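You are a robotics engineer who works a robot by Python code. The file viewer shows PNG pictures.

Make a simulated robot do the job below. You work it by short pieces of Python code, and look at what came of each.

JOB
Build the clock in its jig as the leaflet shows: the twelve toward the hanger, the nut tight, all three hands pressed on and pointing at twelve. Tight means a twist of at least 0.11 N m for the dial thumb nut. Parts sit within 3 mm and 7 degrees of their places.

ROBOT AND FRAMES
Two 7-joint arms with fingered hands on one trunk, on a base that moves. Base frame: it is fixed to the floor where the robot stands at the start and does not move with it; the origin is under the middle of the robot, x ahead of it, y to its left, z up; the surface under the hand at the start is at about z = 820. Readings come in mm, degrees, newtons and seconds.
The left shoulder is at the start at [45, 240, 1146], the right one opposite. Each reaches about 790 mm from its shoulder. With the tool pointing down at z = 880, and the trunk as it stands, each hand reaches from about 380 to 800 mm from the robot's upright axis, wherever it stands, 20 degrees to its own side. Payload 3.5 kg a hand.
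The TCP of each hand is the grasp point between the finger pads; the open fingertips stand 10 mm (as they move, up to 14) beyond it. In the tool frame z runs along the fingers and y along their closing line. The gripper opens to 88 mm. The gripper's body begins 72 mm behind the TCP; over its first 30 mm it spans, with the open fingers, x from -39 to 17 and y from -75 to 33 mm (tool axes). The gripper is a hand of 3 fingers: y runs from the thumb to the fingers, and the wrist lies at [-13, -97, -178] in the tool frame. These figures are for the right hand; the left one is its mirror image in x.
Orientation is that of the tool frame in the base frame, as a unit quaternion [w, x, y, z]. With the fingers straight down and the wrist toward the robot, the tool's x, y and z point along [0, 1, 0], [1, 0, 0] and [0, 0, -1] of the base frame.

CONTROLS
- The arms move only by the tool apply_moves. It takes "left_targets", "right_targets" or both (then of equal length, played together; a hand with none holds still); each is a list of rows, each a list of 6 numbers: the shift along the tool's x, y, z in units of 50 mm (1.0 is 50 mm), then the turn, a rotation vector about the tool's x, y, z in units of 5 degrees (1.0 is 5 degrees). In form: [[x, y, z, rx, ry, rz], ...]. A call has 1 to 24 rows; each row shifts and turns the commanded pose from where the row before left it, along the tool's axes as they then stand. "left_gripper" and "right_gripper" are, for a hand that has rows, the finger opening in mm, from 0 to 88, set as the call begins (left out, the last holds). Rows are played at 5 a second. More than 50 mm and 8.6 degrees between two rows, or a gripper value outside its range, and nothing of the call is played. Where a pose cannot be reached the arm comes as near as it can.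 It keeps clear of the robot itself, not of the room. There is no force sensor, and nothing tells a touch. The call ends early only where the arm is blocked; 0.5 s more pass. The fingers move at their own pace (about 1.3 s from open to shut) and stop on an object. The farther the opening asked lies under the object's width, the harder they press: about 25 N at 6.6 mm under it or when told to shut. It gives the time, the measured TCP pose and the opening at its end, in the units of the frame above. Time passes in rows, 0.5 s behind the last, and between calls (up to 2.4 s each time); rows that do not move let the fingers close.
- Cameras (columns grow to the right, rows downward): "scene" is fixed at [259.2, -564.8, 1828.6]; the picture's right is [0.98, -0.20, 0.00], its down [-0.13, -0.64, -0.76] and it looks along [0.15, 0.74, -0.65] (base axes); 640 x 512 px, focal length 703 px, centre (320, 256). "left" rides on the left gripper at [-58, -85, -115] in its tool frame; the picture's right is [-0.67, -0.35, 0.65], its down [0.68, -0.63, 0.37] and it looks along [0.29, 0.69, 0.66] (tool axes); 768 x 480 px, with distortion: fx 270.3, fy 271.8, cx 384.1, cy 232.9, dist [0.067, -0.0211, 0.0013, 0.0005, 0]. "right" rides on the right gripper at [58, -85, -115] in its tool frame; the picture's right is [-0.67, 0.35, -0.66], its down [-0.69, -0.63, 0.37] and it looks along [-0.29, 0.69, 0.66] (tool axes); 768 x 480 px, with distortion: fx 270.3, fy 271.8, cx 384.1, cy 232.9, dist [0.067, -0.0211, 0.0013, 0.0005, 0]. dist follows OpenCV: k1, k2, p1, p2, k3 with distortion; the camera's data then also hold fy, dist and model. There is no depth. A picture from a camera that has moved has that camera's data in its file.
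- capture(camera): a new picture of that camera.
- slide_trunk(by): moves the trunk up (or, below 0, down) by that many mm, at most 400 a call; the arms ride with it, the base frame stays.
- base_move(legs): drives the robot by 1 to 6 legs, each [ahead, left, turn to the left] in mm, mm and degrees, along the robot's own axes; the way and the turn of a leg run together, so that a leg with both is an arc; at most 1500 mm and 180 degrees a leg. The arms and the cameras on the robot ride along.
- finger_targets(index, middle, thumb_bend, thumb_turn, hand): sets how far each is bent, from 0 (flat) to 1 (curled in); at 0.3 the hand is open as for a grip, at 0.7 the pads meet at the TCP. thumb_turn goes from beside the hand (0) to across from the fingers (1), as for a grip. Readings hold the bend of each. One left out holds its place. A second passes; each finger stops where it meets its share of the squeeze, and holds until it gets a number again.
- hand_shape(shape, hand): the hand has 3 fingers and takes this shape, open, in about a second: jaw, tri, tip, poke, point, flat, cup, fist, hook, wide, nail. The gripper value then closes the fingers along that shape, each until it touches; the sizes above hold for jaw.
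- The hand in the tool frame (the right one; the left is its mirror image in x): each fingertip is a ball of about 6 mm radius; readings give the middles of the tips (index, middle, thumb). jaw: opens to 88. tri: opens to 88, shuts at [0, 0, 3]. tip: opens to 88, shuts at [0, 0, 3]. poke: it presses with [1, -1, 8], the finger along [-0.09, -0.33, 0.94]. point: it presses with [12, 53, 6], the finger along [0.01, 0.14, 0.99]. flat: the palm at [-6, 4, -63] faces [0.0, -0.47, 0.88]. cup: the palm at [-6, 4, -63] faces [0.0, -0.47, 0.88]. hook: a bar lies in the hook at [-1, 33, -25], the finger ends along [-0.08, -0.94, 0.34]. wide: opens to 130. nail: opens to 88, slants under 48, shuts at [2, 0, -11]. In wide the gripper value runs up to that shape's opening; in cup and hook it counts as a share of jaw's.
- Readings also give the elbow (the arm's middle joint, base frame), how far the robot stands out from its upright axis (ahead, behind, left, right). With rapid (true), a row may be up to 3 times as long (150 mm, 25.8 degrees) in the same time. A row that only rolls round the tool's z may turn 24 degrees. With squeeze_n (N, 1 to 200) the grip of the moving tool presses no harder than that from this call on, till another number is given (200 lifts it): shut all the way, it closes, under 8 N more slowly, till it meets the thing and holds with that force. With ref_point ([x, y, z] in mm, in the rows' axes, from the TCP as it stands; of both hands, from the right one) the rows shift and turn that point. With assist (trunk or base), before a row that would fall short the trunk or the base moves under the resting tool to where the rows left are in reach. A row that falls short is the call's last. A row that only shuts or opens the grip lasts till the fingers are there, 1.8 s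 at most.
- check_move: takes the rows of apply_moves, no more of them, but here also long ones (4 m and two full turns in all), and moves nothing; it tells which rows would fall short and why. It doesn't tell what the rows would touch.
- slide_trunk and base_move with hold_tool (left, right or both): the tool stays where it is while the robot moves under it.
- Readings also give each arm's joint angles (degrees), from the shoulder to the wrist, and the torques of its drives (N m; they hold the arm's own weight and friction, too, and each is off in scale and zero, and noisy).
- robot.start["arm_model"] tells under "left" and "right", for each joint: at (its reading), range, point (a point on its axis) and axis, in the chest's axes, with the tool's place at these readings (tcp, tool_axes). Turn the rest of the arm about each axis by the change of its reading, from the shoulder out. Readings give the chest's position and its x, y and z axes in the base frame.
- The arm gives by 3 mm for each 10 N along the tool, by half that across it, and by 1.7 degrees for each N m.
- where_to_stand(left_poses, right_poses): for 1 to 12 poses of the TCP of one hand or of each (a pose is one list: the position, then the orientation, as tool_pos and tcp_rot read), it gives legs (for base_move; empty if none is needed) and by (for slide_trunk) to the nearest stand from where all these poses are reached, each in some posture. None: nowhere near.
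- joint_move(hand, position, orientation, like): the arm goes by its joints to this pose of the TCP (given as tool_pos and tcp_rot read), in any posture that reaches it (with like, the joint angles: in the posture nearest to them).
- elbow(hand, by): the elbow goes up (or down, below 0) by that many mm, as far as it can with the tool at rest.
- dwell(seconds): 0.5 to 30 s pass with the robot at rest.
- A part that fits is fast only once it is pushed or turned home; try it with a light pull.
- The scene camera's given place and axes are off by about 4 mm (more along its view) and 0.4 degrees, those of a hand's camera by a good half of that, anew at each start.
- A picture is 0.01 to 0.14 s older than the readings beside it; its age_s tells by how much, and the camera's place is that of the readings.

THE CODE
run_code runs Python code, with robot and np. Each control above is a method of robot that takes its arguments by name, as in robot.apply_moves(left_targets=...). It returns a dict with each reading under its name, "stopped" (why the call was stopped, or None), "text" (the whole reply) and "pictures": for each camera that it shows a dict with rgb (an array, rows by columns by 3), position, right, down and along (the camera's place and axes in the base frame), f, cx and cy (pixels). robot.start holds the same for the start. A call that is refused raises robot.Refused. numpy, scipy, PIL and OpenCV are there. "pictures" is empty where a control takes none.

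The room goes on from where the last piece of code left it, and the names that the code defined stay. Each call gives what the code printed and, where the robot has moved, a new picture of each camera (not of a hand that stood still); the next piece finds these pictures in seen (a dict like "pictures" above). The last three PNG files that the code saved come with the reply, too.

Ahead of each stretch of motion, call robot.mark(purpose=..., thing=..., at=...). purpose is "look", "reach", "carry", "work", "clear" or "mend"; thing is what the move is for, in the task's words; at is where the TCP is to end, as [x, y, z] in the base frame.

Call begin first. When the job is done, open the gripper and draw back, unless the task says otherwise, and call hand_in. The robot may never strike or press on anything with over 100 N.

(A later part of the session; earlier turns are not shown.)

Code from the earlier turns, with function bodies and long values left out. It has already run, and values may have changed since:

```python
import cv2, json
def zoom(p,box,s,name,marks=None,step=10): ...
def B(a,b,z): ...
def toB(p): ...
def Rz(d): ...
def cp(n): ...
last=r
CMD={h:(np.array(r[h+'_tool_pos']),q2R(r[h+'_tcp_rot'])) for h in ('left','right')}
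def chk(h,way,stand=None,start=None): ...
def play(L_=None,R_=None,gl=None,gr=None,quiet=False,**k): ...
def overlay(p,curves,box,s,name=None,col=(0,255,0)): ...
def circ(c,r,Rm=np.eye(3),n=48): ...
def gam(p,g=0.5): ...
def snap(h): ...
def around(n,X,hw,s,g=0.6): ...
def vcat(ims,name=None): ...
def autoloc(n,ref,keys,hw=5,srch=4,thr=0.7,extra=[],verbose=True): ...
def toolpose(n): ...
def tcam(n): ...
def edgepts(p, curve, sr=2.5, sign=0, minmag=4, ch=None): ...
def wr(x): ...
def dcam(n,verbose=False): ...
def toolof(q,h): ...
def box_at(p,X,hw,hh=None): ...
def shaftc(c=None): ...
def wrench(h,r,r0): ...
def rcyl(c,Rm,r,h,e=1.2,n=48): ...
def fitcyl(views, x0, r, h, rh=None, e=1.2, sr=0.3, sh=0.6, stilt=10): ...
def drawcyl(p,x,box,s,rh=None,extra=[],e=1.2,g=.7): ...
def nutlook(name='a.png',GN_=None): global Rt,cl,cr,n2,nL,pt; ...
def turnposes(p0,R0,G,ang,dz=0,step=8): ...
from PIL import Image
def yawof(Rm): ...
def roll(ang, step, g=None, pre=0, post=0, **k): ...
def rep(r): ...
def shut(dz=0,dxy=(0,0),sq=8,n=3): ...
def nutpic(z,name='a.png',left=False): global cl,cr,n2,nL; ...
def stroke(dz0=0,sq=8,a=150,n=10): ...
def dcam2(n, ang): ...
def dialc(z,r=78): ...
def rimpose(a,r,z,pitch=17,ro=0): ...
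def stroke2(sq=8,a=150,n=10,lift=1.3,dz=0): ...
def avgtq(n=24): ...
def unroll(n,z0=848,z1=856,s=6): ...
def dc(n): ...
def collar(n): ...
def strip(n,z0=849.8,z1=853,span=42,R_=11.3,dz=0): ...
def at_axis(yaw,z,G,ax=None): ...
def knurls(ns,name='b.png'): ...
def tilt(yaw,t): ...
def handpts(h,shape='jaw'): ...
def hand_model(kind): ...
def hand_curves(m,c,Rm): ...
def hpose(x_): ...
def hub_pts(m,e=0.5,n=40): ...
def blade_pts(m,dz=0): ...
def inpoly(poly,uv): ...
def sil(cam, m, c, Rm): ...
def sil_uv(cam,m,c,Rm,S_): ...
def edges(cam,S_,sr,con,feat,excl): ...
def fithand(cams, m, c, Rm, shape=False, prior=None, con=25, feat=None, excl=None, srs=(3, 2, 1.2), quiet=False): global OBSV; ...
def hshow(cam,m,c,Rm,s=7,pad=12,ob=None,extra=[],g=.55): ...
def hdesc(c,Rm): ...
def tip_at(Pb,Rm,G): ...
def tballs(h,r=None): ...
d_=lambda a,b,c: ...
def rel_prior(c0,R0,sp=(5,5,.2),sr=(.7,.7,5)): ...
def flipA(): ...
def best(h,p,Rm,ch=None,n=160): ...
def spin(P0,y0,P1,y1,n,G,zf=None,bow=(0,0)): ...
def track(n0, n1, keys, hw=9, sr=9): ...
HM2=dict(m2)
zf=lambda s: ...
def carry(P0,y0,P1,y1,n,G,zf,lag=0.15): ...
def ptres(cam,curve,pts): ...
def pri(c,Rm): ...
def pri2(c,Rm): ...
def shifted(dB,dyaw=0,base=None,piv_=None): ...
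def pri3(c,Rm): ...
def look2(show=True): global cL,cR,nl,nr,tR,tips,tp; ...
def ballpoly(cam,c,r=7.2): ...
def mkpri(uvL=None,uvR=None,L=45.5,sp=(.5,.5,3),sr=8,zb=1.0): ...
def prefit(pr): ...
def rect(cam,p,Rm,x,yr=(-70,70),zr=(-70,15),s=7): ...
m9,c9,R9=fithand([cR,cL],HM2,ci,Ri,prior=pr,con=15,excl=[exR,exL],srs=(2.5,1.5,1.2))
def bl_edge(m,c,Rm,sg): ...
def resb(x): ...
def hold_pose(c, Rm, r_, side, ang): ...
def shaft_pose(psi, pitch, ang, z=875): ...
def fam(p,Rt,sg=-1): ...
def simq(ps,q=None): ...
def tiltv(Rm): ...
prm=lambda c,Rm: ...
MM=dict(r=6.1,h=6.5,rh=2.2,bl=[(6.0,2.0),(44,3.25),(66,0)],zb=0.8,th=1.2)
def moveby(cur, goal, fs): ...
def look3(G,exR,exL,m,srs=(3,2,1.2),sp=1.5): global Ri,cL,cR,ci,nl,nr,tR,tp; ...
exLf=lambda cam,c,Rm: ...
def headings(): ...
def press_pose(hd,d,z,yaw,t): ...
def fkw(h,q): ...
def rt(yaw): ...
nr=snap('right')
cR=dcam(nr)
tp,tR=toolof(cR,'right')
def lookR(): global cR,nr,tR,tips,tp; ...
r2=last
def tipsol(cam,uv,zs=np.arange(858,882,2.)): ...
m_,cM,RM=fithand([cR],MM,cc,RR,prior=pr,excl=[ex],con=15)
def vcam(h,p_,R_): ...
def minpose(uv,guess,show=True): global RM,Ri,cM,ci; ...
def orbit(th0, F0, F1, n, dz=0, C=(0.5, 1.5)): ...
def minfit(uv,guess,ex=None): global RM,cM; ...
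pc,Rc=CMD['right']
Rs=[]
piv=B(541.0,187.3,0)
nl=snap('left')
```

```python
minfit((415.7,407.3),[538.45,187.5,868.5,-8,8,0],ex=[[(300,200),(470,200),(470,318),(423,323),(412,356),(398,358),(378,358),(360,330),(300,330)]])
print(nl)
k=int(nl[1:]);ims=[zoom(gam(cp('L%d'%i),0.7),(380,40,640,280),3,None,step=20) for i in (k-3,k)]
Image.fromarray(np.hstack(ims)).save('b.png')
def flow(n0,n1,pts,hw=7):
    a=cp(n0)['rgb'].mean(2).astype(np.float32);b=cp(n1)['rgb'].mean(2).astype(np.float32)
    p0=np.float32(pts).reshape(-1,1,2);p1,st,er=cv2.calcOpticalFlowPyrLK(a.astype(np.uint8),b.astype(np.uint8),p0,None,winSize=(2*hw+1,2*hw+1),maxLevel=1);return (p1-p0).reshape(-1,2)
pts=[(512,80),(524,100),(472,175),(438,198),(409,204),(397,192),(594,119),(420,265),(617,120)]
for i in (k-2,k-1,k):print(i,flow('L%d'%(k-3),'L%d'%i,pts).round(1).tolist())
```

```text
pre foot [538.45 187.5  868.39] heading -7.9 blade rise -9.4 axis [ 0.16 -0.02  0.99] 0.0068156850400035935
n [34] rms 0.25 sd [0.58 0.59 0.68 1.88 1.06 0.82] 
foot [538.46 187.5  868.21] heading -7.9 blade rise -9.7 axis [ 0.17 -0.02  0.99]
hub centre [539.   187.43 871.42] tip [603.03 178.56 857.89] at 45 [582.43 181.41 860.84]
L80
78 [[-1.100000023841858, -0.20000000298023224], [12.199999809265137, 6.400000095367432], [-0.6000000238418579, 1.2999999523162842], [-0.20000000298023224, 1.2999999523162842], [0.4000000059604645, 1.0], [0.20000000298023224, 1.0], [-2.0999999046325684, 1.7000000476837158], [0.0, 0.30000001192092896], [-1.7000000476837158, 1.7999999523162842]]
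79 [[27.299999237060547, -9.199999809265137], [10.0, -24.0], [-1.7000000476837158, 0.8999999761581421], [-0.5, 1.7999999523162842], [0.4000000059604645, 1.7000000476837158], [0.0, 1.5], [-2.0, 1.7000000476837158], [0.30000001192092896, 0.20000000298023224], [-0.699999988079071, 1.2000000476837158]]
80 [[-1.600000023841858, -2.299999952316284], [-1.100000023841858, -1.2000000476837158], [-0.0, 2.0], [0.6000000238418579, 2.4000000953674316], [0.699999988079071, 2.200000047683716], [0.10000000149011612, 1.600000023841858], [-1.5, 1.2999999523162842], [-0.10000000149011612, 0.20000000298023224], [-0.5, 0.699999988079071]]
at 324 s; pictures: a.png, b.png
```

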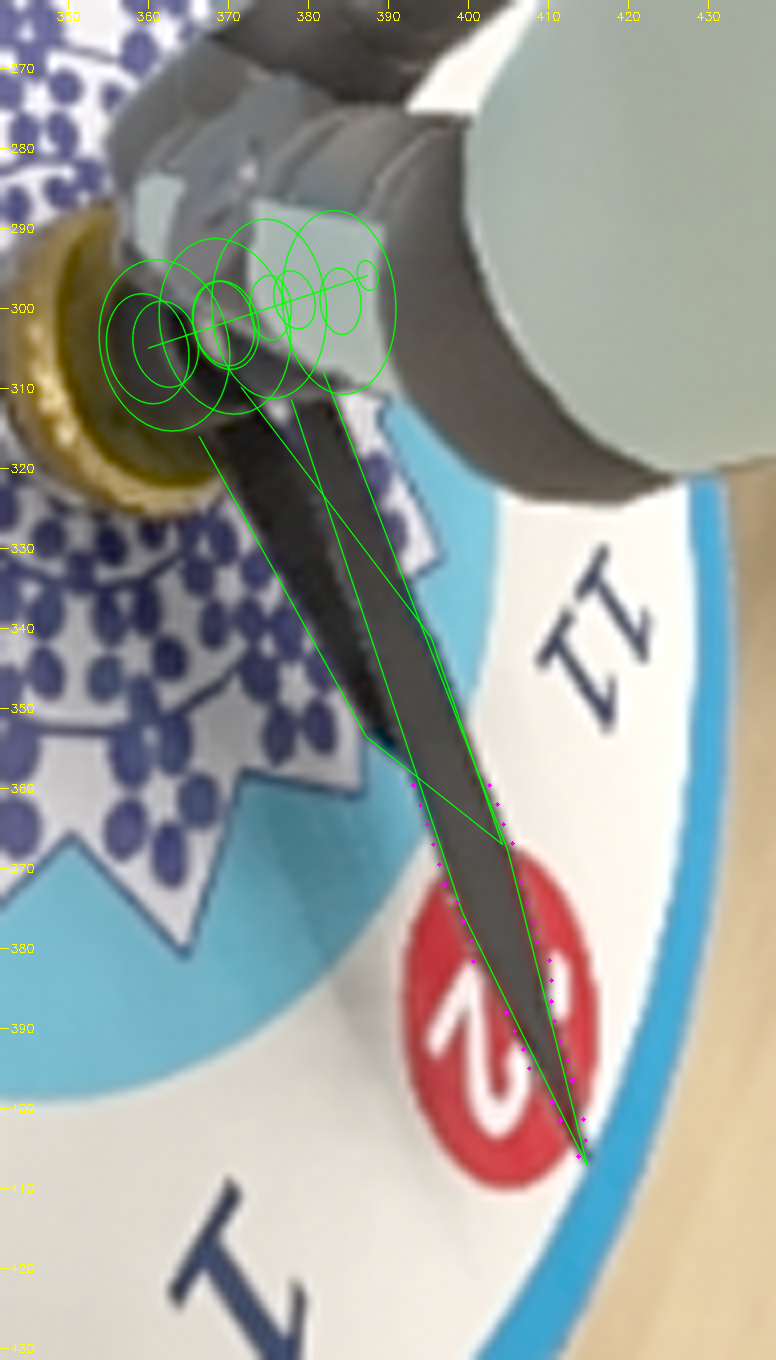

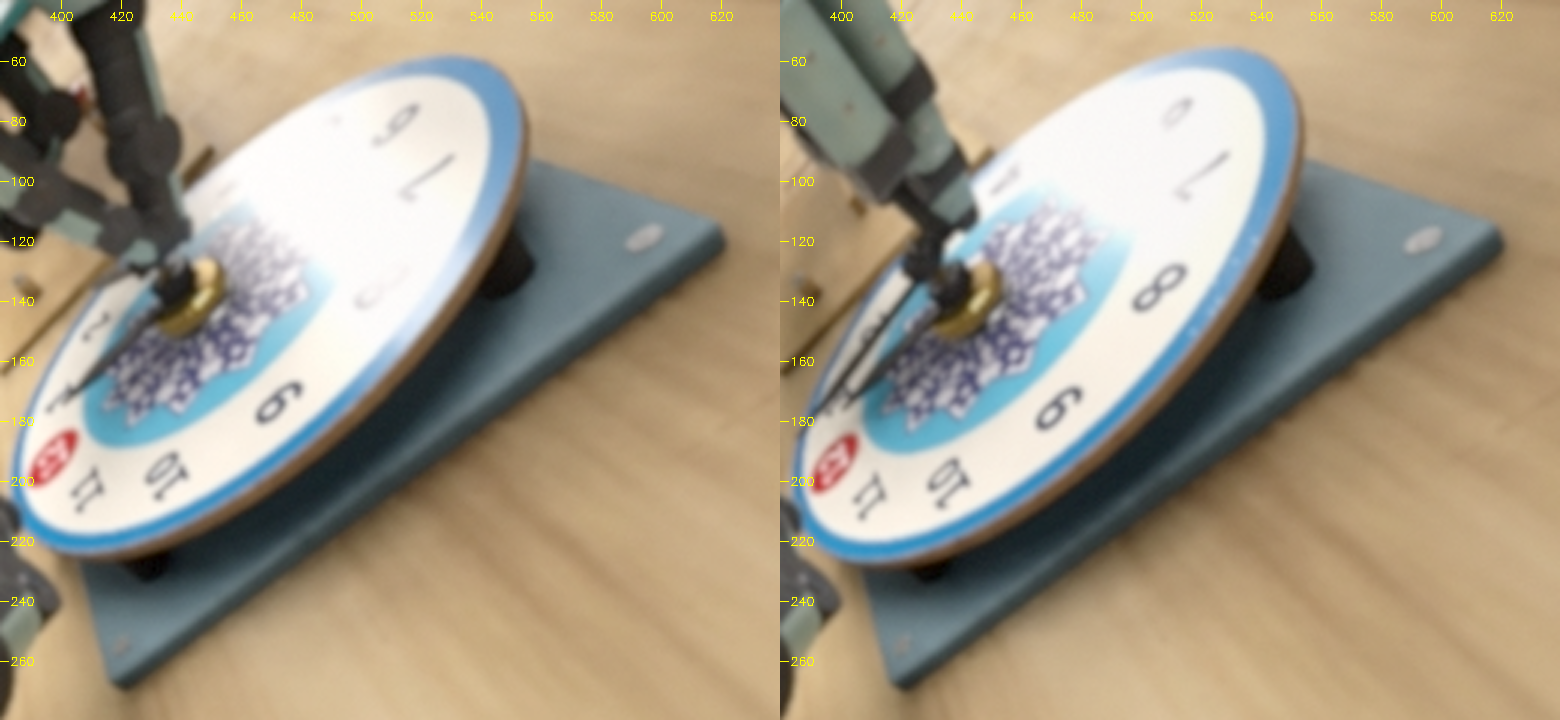

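```python
pc,Rc=CMD['right'];Rs=[]
piv=pc+Rc@[-12,-0.76,3.4]
for s in (1/3,2/3,1):
    Q=Rz(8*s);Rs.append((piv+Q@(pc-piv)+d_(0,0,-1.2)*s,Q@Rc))
for p_,R_ in Rs:print(toB(p_),yawof(R_))
robot.mark(purpose='mend',thing='minute hand',at=list(Rs[-1][0]))
play(R_=Rs)
lookR();nl=snap('left')
Image.fromarray(zoom(gam(cp(nr),0.6),(330,270,440,425),7,None)).save('a.png')
Image.fromarray(zoom(gam(cp(nl),0.7),(365,70,495,200),8,None)).save('b.png')
```

```text
[529.42 184.81 879.29] 109.66666666666669
[529.6  184.28 878.89] 112.33333333333331
[529.8  183.75 878.49] 115.0
t 325.0 chest [23.7, 127.5, 1149.2]
right [421.9 370.6 877.2] B [530.65 183.72 877.2 ] err [ 0.8   0.29 -1.29] rot err [-0.01  0.31 -0.01] w 0.0 
   q [85.5, 25.3, -78.2, 69.9, 139.1, -69.2, -47.3] el [447.7, 28.0, 1104.3] tips [[1.7, -1.1, 2.2], [-6.0, -2.3, -47.8], [-0.9, -1.6, 0.9]]
R122 dial seen at [539.77 187.53 851.19] twelve 0.77 tilt [2.45 0.44] n 15 rms 0.20
R122 PT [526.6  182.94 870.47] idx [525.5  181.19 871.15] thumb [528.05 181.74 872.52] shaft in tool [-12.67  -0.81   3.45] cmd-true [3.25 0.99 5.03] yaw 114.7 w 0.0 [[1.7, -1.1, 2.2], [-6.0, -2.3, -47.8], [-0.9, -1.6, 0.9]]
at 325 s; pictures: scene, right, a.png, b.png
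```

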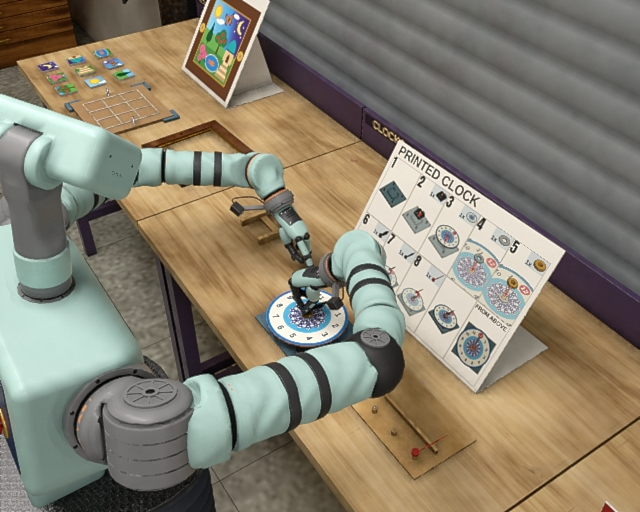

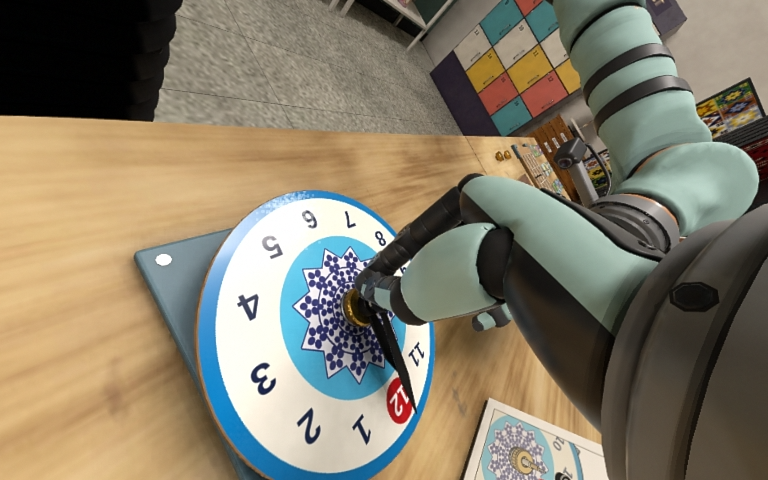

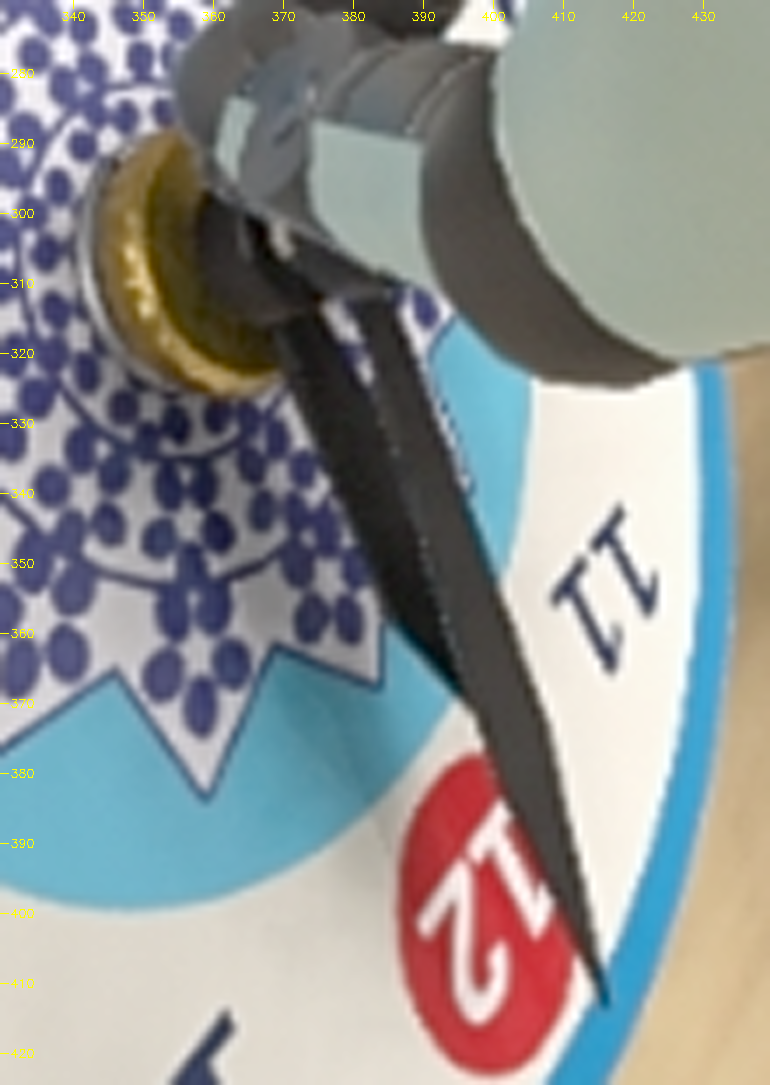

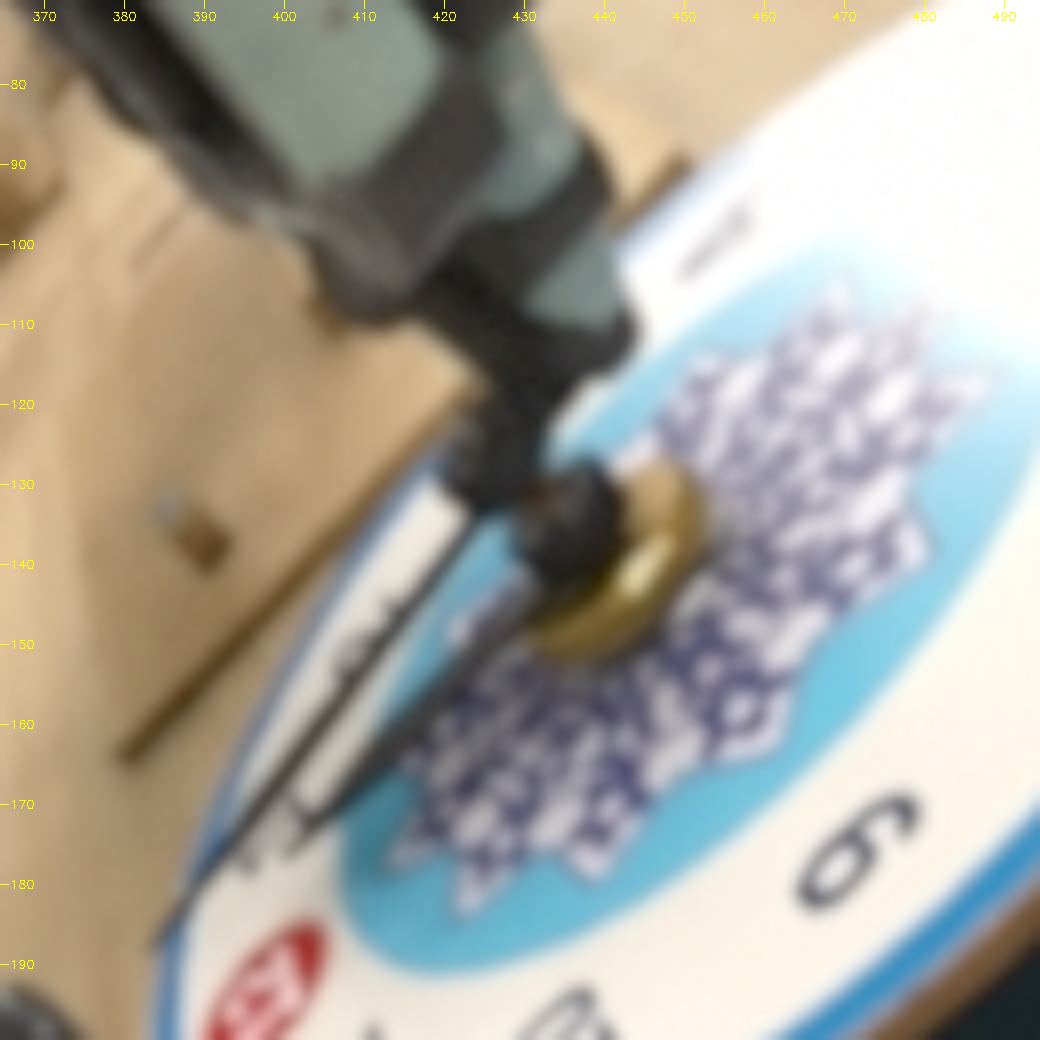

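```python
minfit((416.3,413.7),[538.45,187.5,868.2,-2,9,0],ex=[[(300,200),(470,200),(470,318),(423,323),(400,322),(391,322),(391,345),(399,373),(378,373),(360,330),(300,330)]])
print('right F',wrench('right',last,r2))
```

```text
pre foot [538.46 187.5  868.26] heading -3.3 blade rise -8.0 axis [ 0.14 -0.    0.99] 0.009089106796876691
n [49] rms 0.15 sd [0.58 0.6  0.61 2.21 1.1  0.86] 
foot [538.57 187.46 868.11] heading -3.1 blade rise -8.0 axis [ 0.13 -0.09  0.99]
hub centre [539.01 187.18 871.32] tip [603.94 183.89 859.68] at 45 [583.09 185.06 862.02]
right F [-3.3  -3.96 -1.54]
at 325 s; pictures: a.png
```

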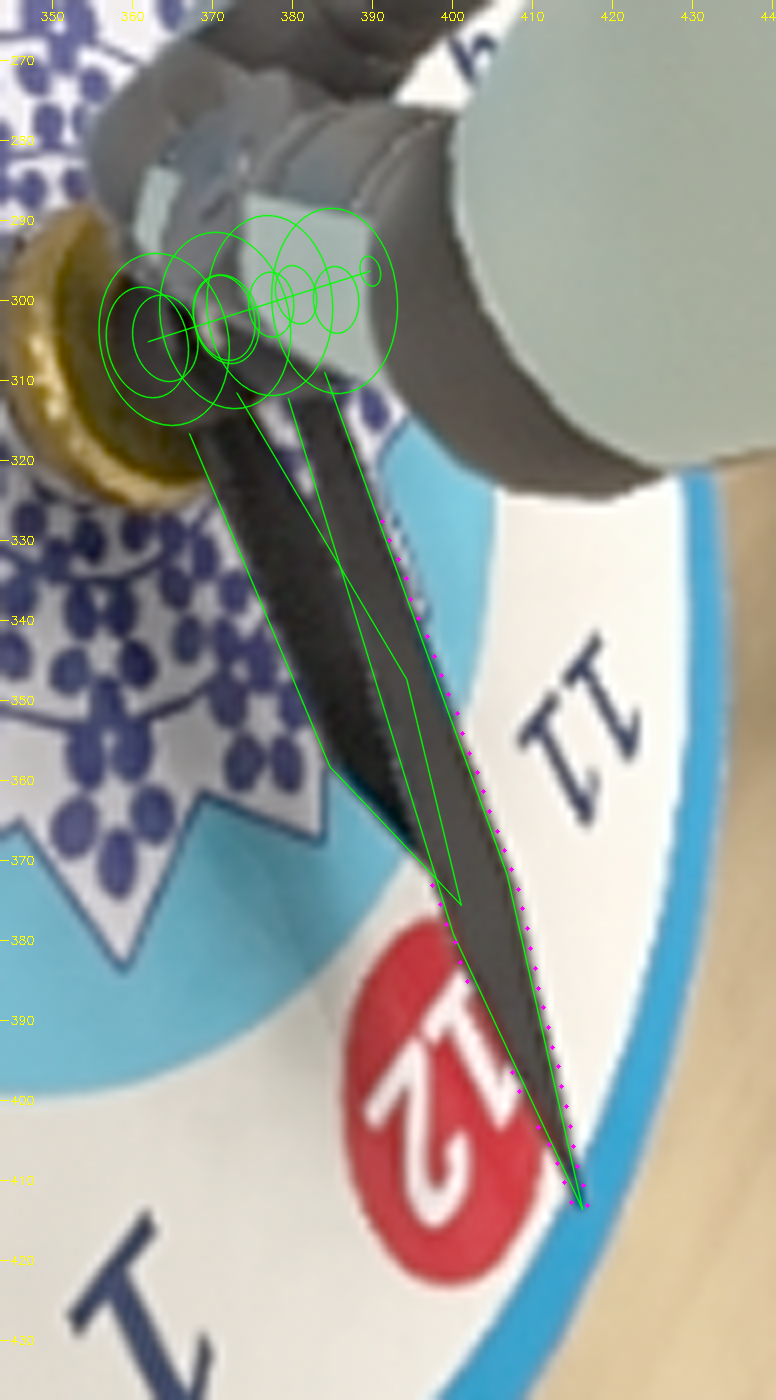

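```python
pc,Rc=CMD['right'];Rs=[]
piv=pc+Rc@[-12.5,-0.8,3.4];u_=d_(np.cos(np.radians(205)),np.sin(np.radians(205)),0)
for a,o in ((2,0.4),(4,1.2),(4,2.4),(4,3.8),(4,5.4),(4,7)):
    Q=Rz(a);Rs.append((piv+Q@(pc-piv)+u_*o,Q@Rc))
robot.mark(purpose='mend',thing='minute hand',at=list(Rs[-1][0]))
play(R_=Rs)
lookR();nl=snap('left')
Image.fromarray(zoom(gam(cp(nr),0.6),(330,270,440,435),7,None)).save('a.png')
Image.fromarray(zoom(gam(cp(nl),0.7),(365,70,495,200),8,None)).save('b.png')
```

```text
t 327.0 chest [25.9, 128.5, 1147.8]
right [417.9 364.9 877.2] B [524.8  179.95 877.2 ] err [ 0.93  0.33 -1.29] rot err [ 0.16  0.04 -0.12] w 0.0 
   q [86.1, 25.5, -78.7, 70.2, 141.4, -71.6, -50.1] el [451.1, 26.9, 1105.8] tips [[2.9, -2.1, 1.9], [-6.0, -2.3, -47.8], [-2.5, 0.2, 0.6]]
R123 dial seen at [539.15 185.25 848.47] twelve 0.92 tilt [0.32 0.15] n 14 rms 0.14
R123 PT [523.56 180.   873.09] idx [522.04 176.72 874.06] thumb [525.71 181.25 875.51] shaft in tool [-16.66  -0.53   3.07] cmd-true [0.19 0.15 2.4 ] yaw 118.6 w 0.0 [[2.9, -2.1, 1.9], [-6.0, -2.3, -47.8], [-2.5, 0.2, 0.6]]
at 327 s; pictures: scene, right, a.png, b.png
```

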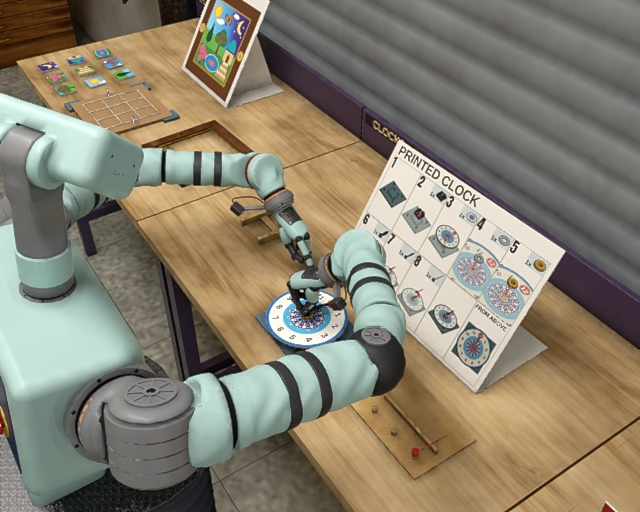

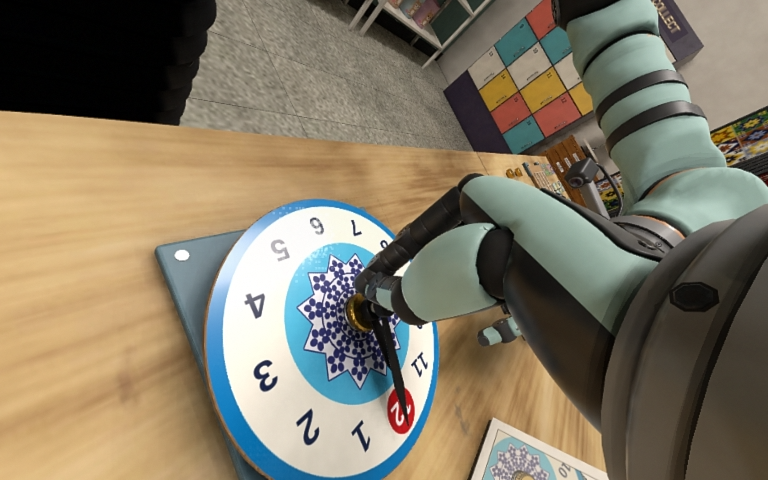

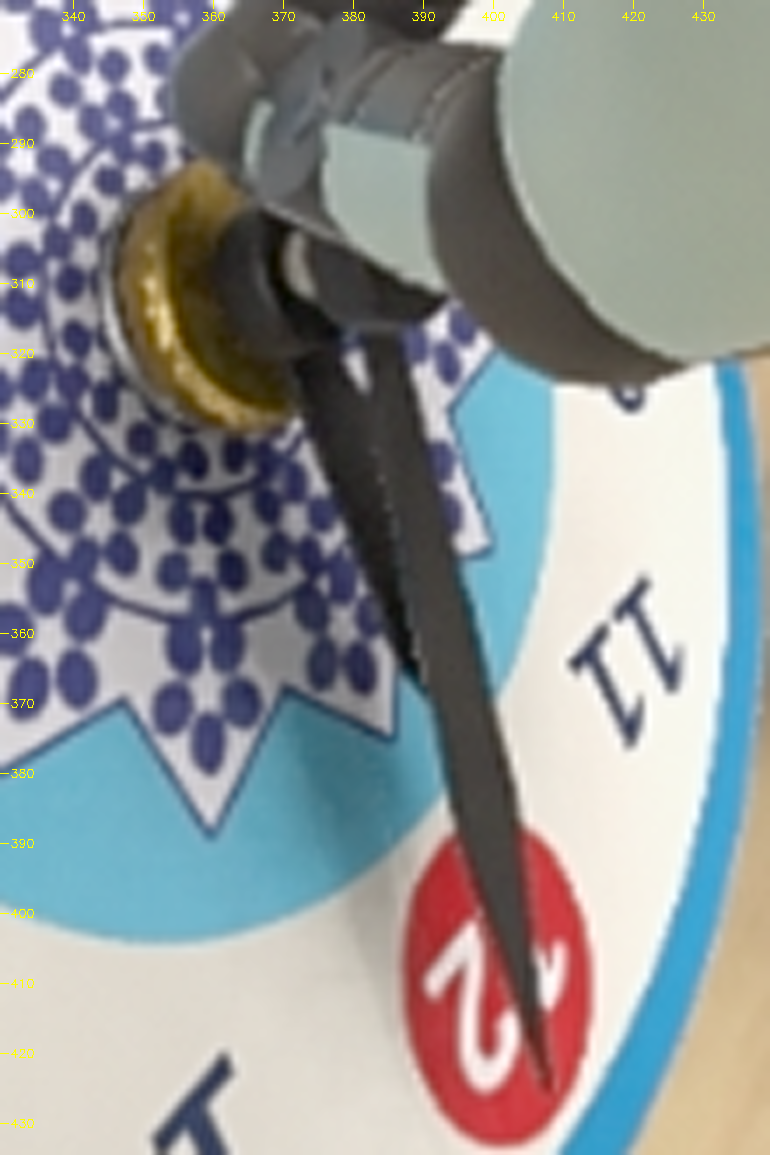

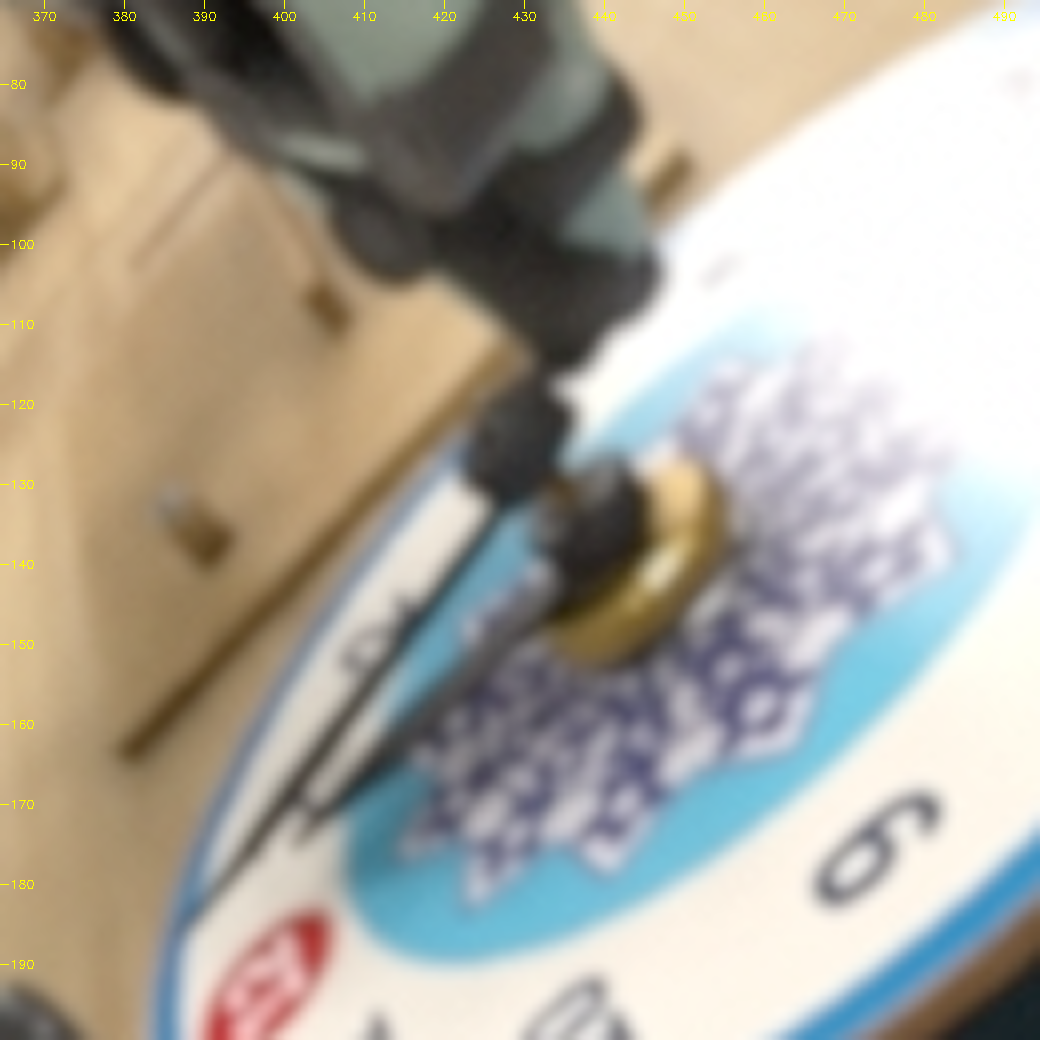

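```python
minfit((408.5,426),[538.45,187.5,868.2,-3,10,0],ex=[[(300,200),(470,200),(470,318),(423,326),(400,324),(391,316),(384,322),(388,345),(393,372),(378,373),(360,330),(300,330)]])
print(tipsol(cR,(408.5,426),np.arange(852,866,2.)))
```

```text
pre foot [538.45 187.49 868.05] heading -6.1 blade rise -11.2 axis [ 0.19 -0.01  0.98] 0.03703640331601854
n [56] rms 0.18 sd [0.56 0.59 0.61 1.68 1.03 0.85] 
foot [538.48 187.53 868.47] heading -6.0 blade rise -12.0 axis [ 0.2  -0.09  0.98]
hub centre [539.13 187.25 871.64] tip [602.85 180.74 855.55] at 45 [582.3  182.93 859.33]
[[852.    67.39  -3.  ]
 [854.    66.13  -4.49]
 [856.    64.93  -6.03]
 [858.    63.77  -7.64]
 [860.    62.66  -9.3 ]
 [862.    61.61 -11.02]
 [864.    60.61 -12.8 ]]
at 327 s; pictures: a.png
```

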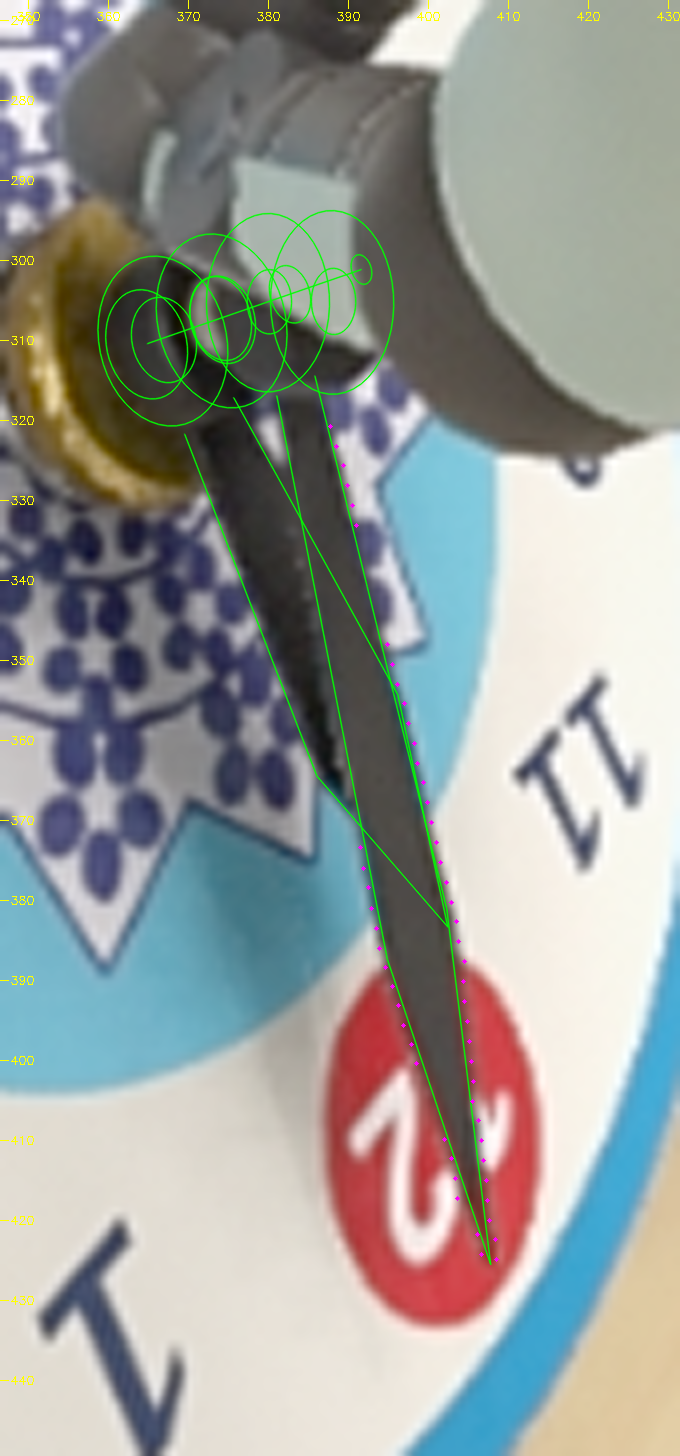

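```python
hubc=toB(cM+RM[:,2]*3.25);GP=np.array([-0.2,-0.5,3.0])
off=np.array([0.4,0.0,2.0])
pc,Rc=CMD['right'];cur=toB(pc+Rc@GP);tg=hubc+off+[0,0,0.3]
Rs=[(pc,Rc)]
for s,yw in ((0.03,117),(0.15,113),(0.4,107),(0.68,101),(0.9,97),(1,95)):
    Rs.append(tip_at(cur+(tg-cur)*s,rt(yw),GP))
robot.mark(purpose='mend',thing='minute hand',at=list(Rs[-1][0]))
play(R_=Rs,gr=24,squeeze_n=3)
lookR()
e=hubc+[0,0,0.3]-toB(tp+tR@GP);print('err',e)
nl=snap('left')
Image.fromarray(zoom(gam(cp(nr),0.6),(325,240,445,420),6,None)).save('a.png')
Image.fromarray(zoom(gam(cp(nl),0.7),(365,70,495,200),8,None)).save('b.png')
```

```text
t 329.6 chest [24.1, 128.5, 1148.2]
right [429.4 375.  875.8] B [539.26 184.96 875.8 ] err [ 0.95 -2.44 -1.17] rot err [ 0.26  0.16 -0.02] w 22.3 
   q [88.7, 30.3, -85.5, 79.7, 126.2, -47.7, -29.4] el [456.4, 10.0, 1125.6] tips [[0.6, 18.3, 3.9], [-6.4, -3.1, -39.1], [0.3, -19.0, 3.6]]
R124 dial seen at [538.93 186.77 849.88] twelve 0.88 tilt [0.28 0.13] n 15 rms 0.16
R124 PT [539.22 186.89 871.13] idx [537.15 205.1  871.29] thumb [540.46 167.99 869.43] shaft in tool [0.72 0.67 3.04] cmd-true [0.08 0.86 2.84] yaw 94.6 w 22.3 [[0.6, 18.3, 3.9], [-6.4, -3.1, -39.1], [0.3, -19.0, 3.6]]
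err [-0.33  0.84  0.84]
at 330 s; pictures: scene, right, a.png, b.png
```

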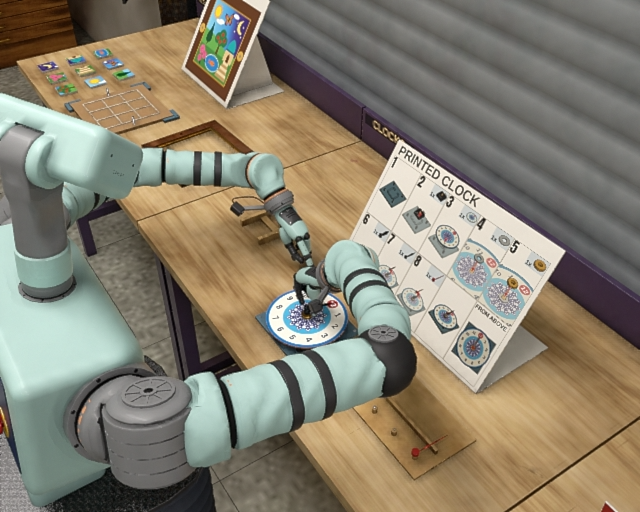

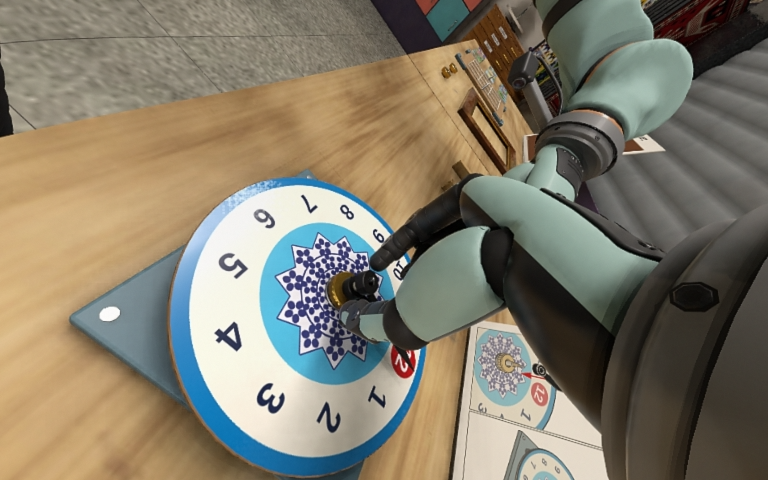

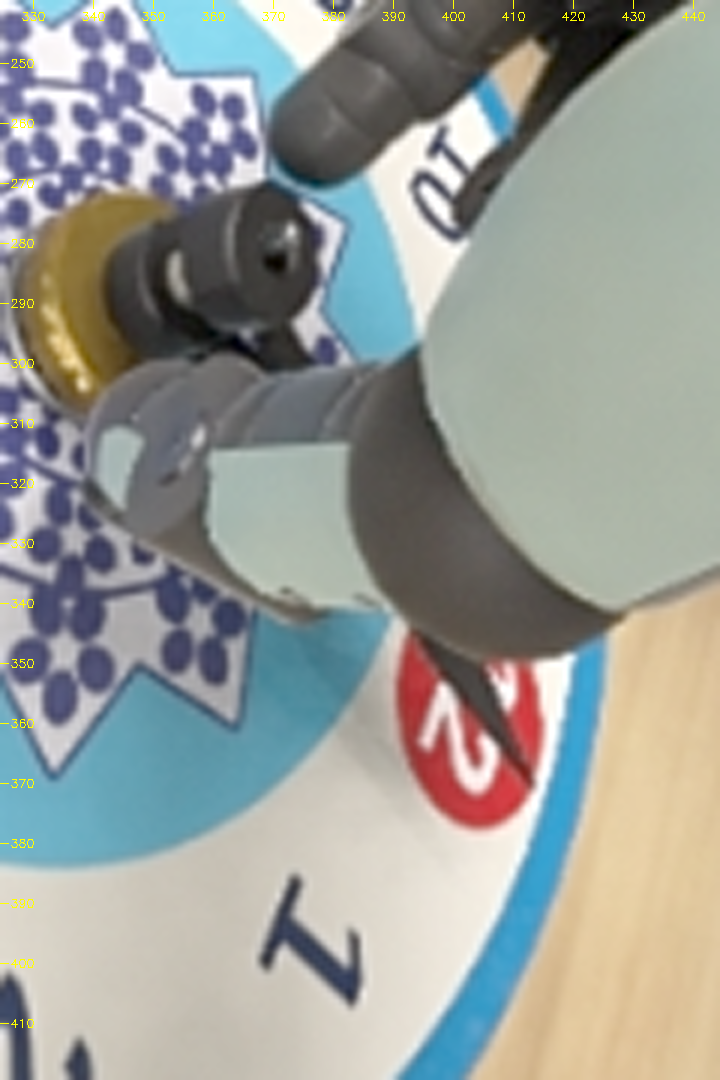

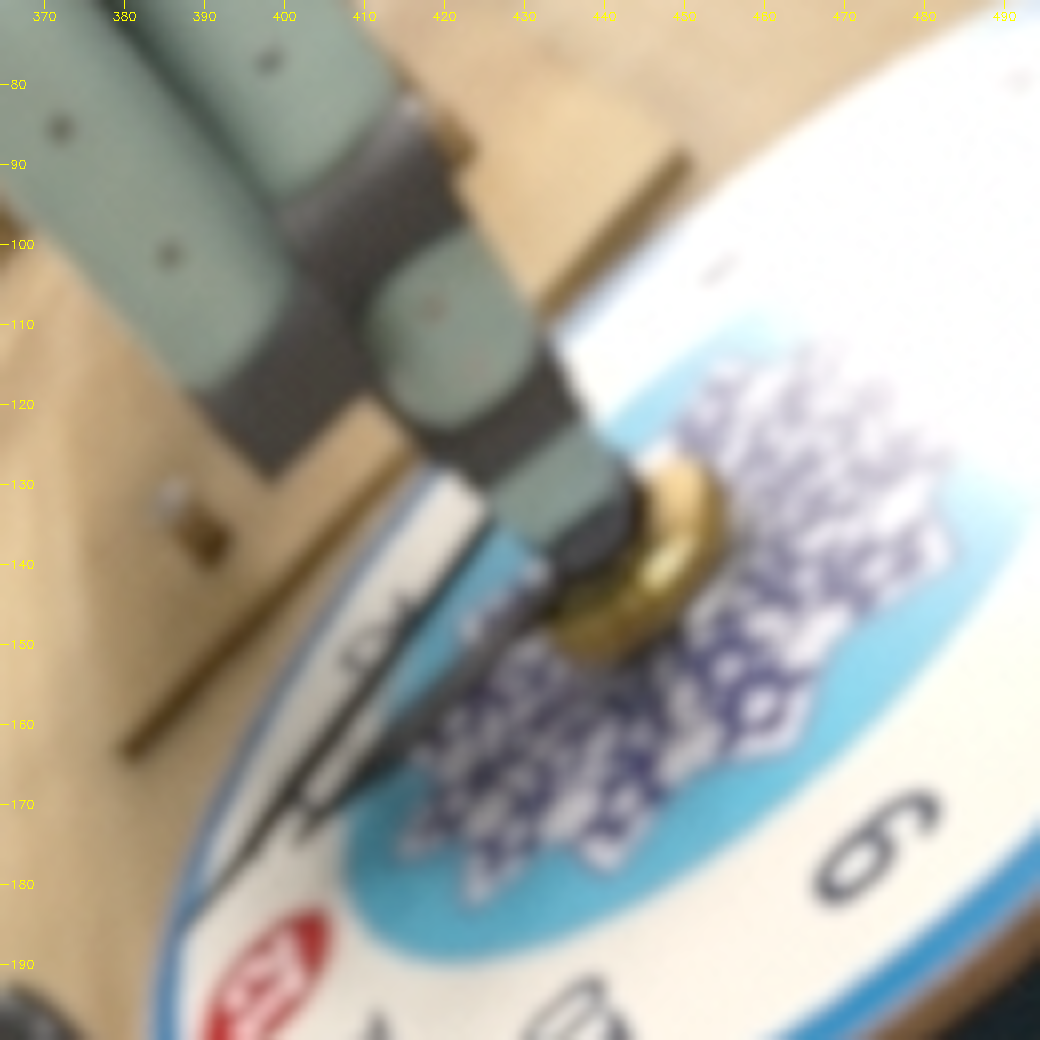

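```python
pc,Rc=CMD['right']
play(R_=[(pc,Rc)],gr=0,squeeze_n=3)
if last['right_gripper_width']>9.5: play(R_=[(pc,Rc)]*2)
lookR();nl=snap('left')
Image.fromarray(zoom(gam(cp(nr),0.6),(325,240,445,400),7,None)).save('a.png')
Image.fromarray(zoom(gam(cp(nl),0.7),(365,70,495,200),8,None)).save('b.png')
```

```text
t 330.9 chest [24.0, 128.7, 1148.2]
right [428.9 375.3 875.9] B [538.91 185.42 875.9 ] err [ 0.45 -2.14 -1.07] rot err [0.26 0.16 0.01] w 3.5 
   q [88.7, 30.3, -85.5, 79.7, 126.2, -47.8, -29.5] el [456.4, 10.0, 1125.6] tips [[1.3, 8.8, 3.7], [-7.1, -2.9, -42.4], [0.0, -12.0, 2.7]]
R125 dial seen at [538.98 185.67 849.91] twelve 0.90 tilt [0.36 0.13] n 17 rms 0.18
R125 PT [538.84 188.38 871.23] idx [536.83 197.07 871.04] thumb [539.83 176.42 870.83] shaft in tool [ 0.46 -0.84  2.95] cmd-true [ 0.46 -0.63  2.74] yaw 94.7 w 3.5 [[1.3, 8.8, 3.7], [-7.1, -2.9, -42.4], [0.0, -12.0, 2.7]]
at 331 s; pictures: scene, right, a.png, b.png
```

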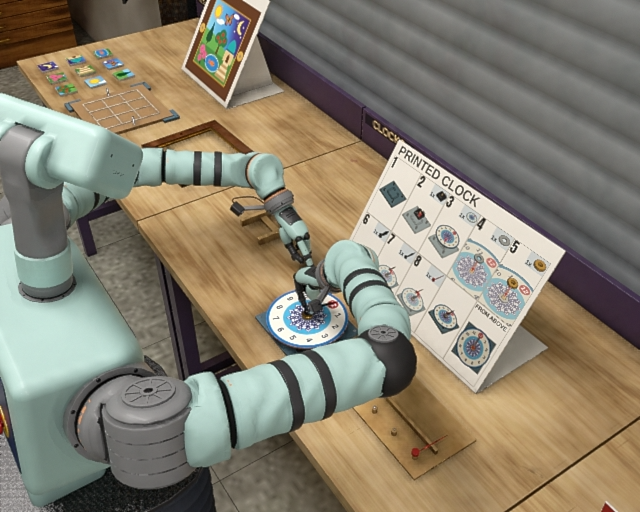

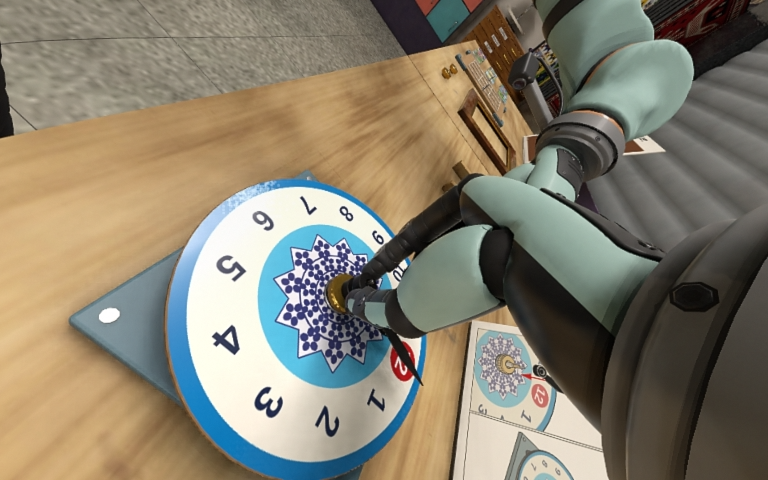

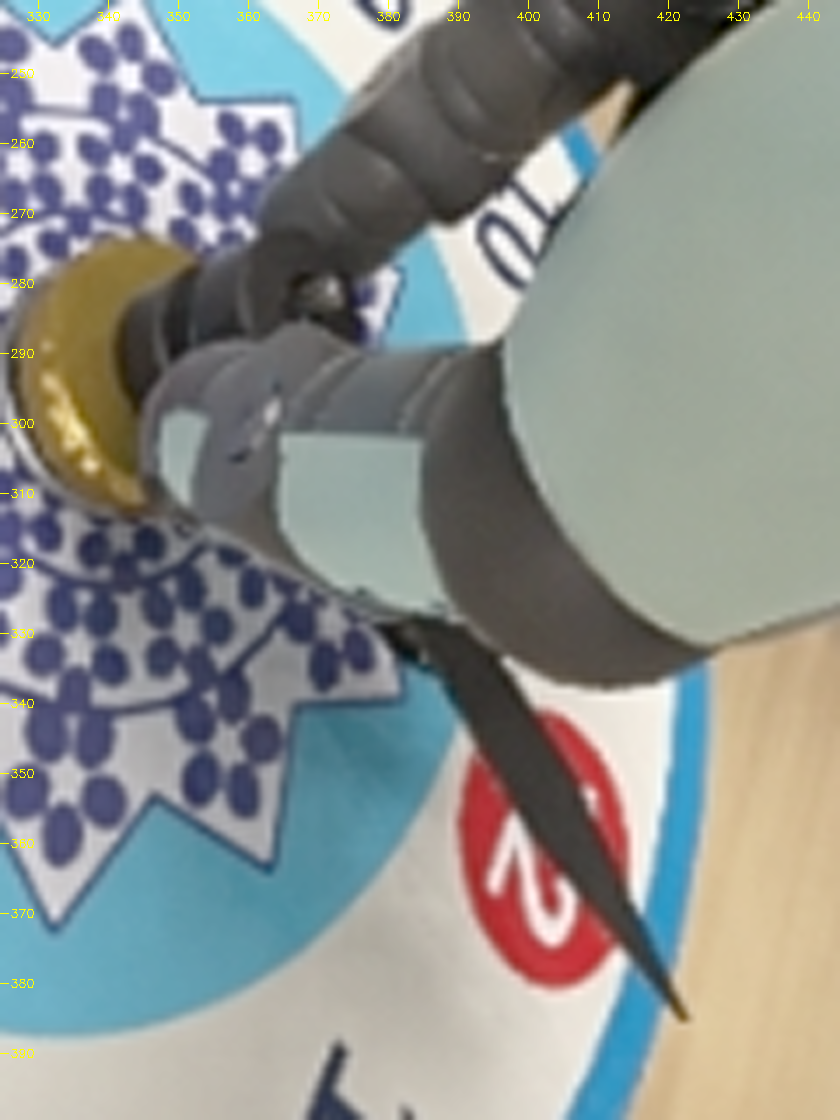

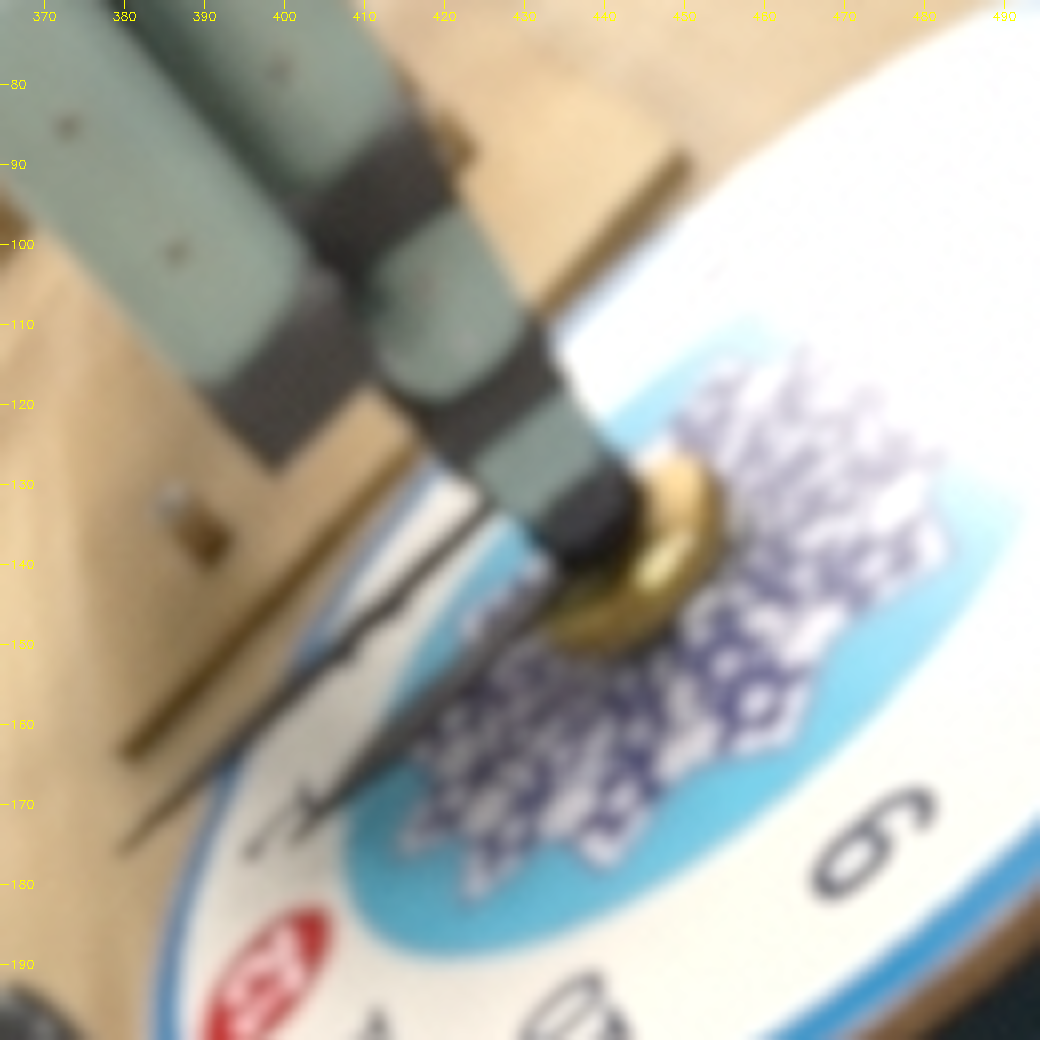

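```python
minfit((422.8,385.7),[538.45,187.5,868,-12,2,0],ex=[[(300,200),(470,200),(470,330),(423,336),(412,340),(398,336),(385,337),(360,330),(300,330)]])
print(tipsol(cR,(422.8,385.7),np.arange(860,872,2.)))
# left camera: locate by the dial's outline and known points
pl=cp(nl)
ring=lambda r_,z:circ(B(538.45,187.5,z),r_,n=96)
Image.fromarray(overlay(gam(pl,.7),[ring(80,847.5)]+hand_curves(HM2,c9,R9)+hand_curves(MM,cM,RM),(365,45,570,235),6)).save('b.png')
```

```text
pre foot [538.45 187.5  867.99] heading -13.0 blade rise -2.1 axis [ 0.04 -0.01  1.  ] 0.0036153264931891725
n [42] rms 0.15 sd [0.57 0.59 0.7  1.9  1.06 0.84] 
foot [538.48 187.46 867.59] heading -12.7 blade rise -2.2 axis [ 0.03 -0.03  1.  ]
hub centre [538.59 187.36 870.84] tip [602.84 172.89 865.89] at 45 [582.35 177.53 866.08]
[[860.    71.3   -8.55]
 [862.    69.58  -9.88]
 [864.    67.89 -11.29]
 [866.    66.25 -12.76]
 [868.    64.66 -14.31]
 [870.    63.11 -15.94]]
at 331 s; pictures: a.png, b.png
```

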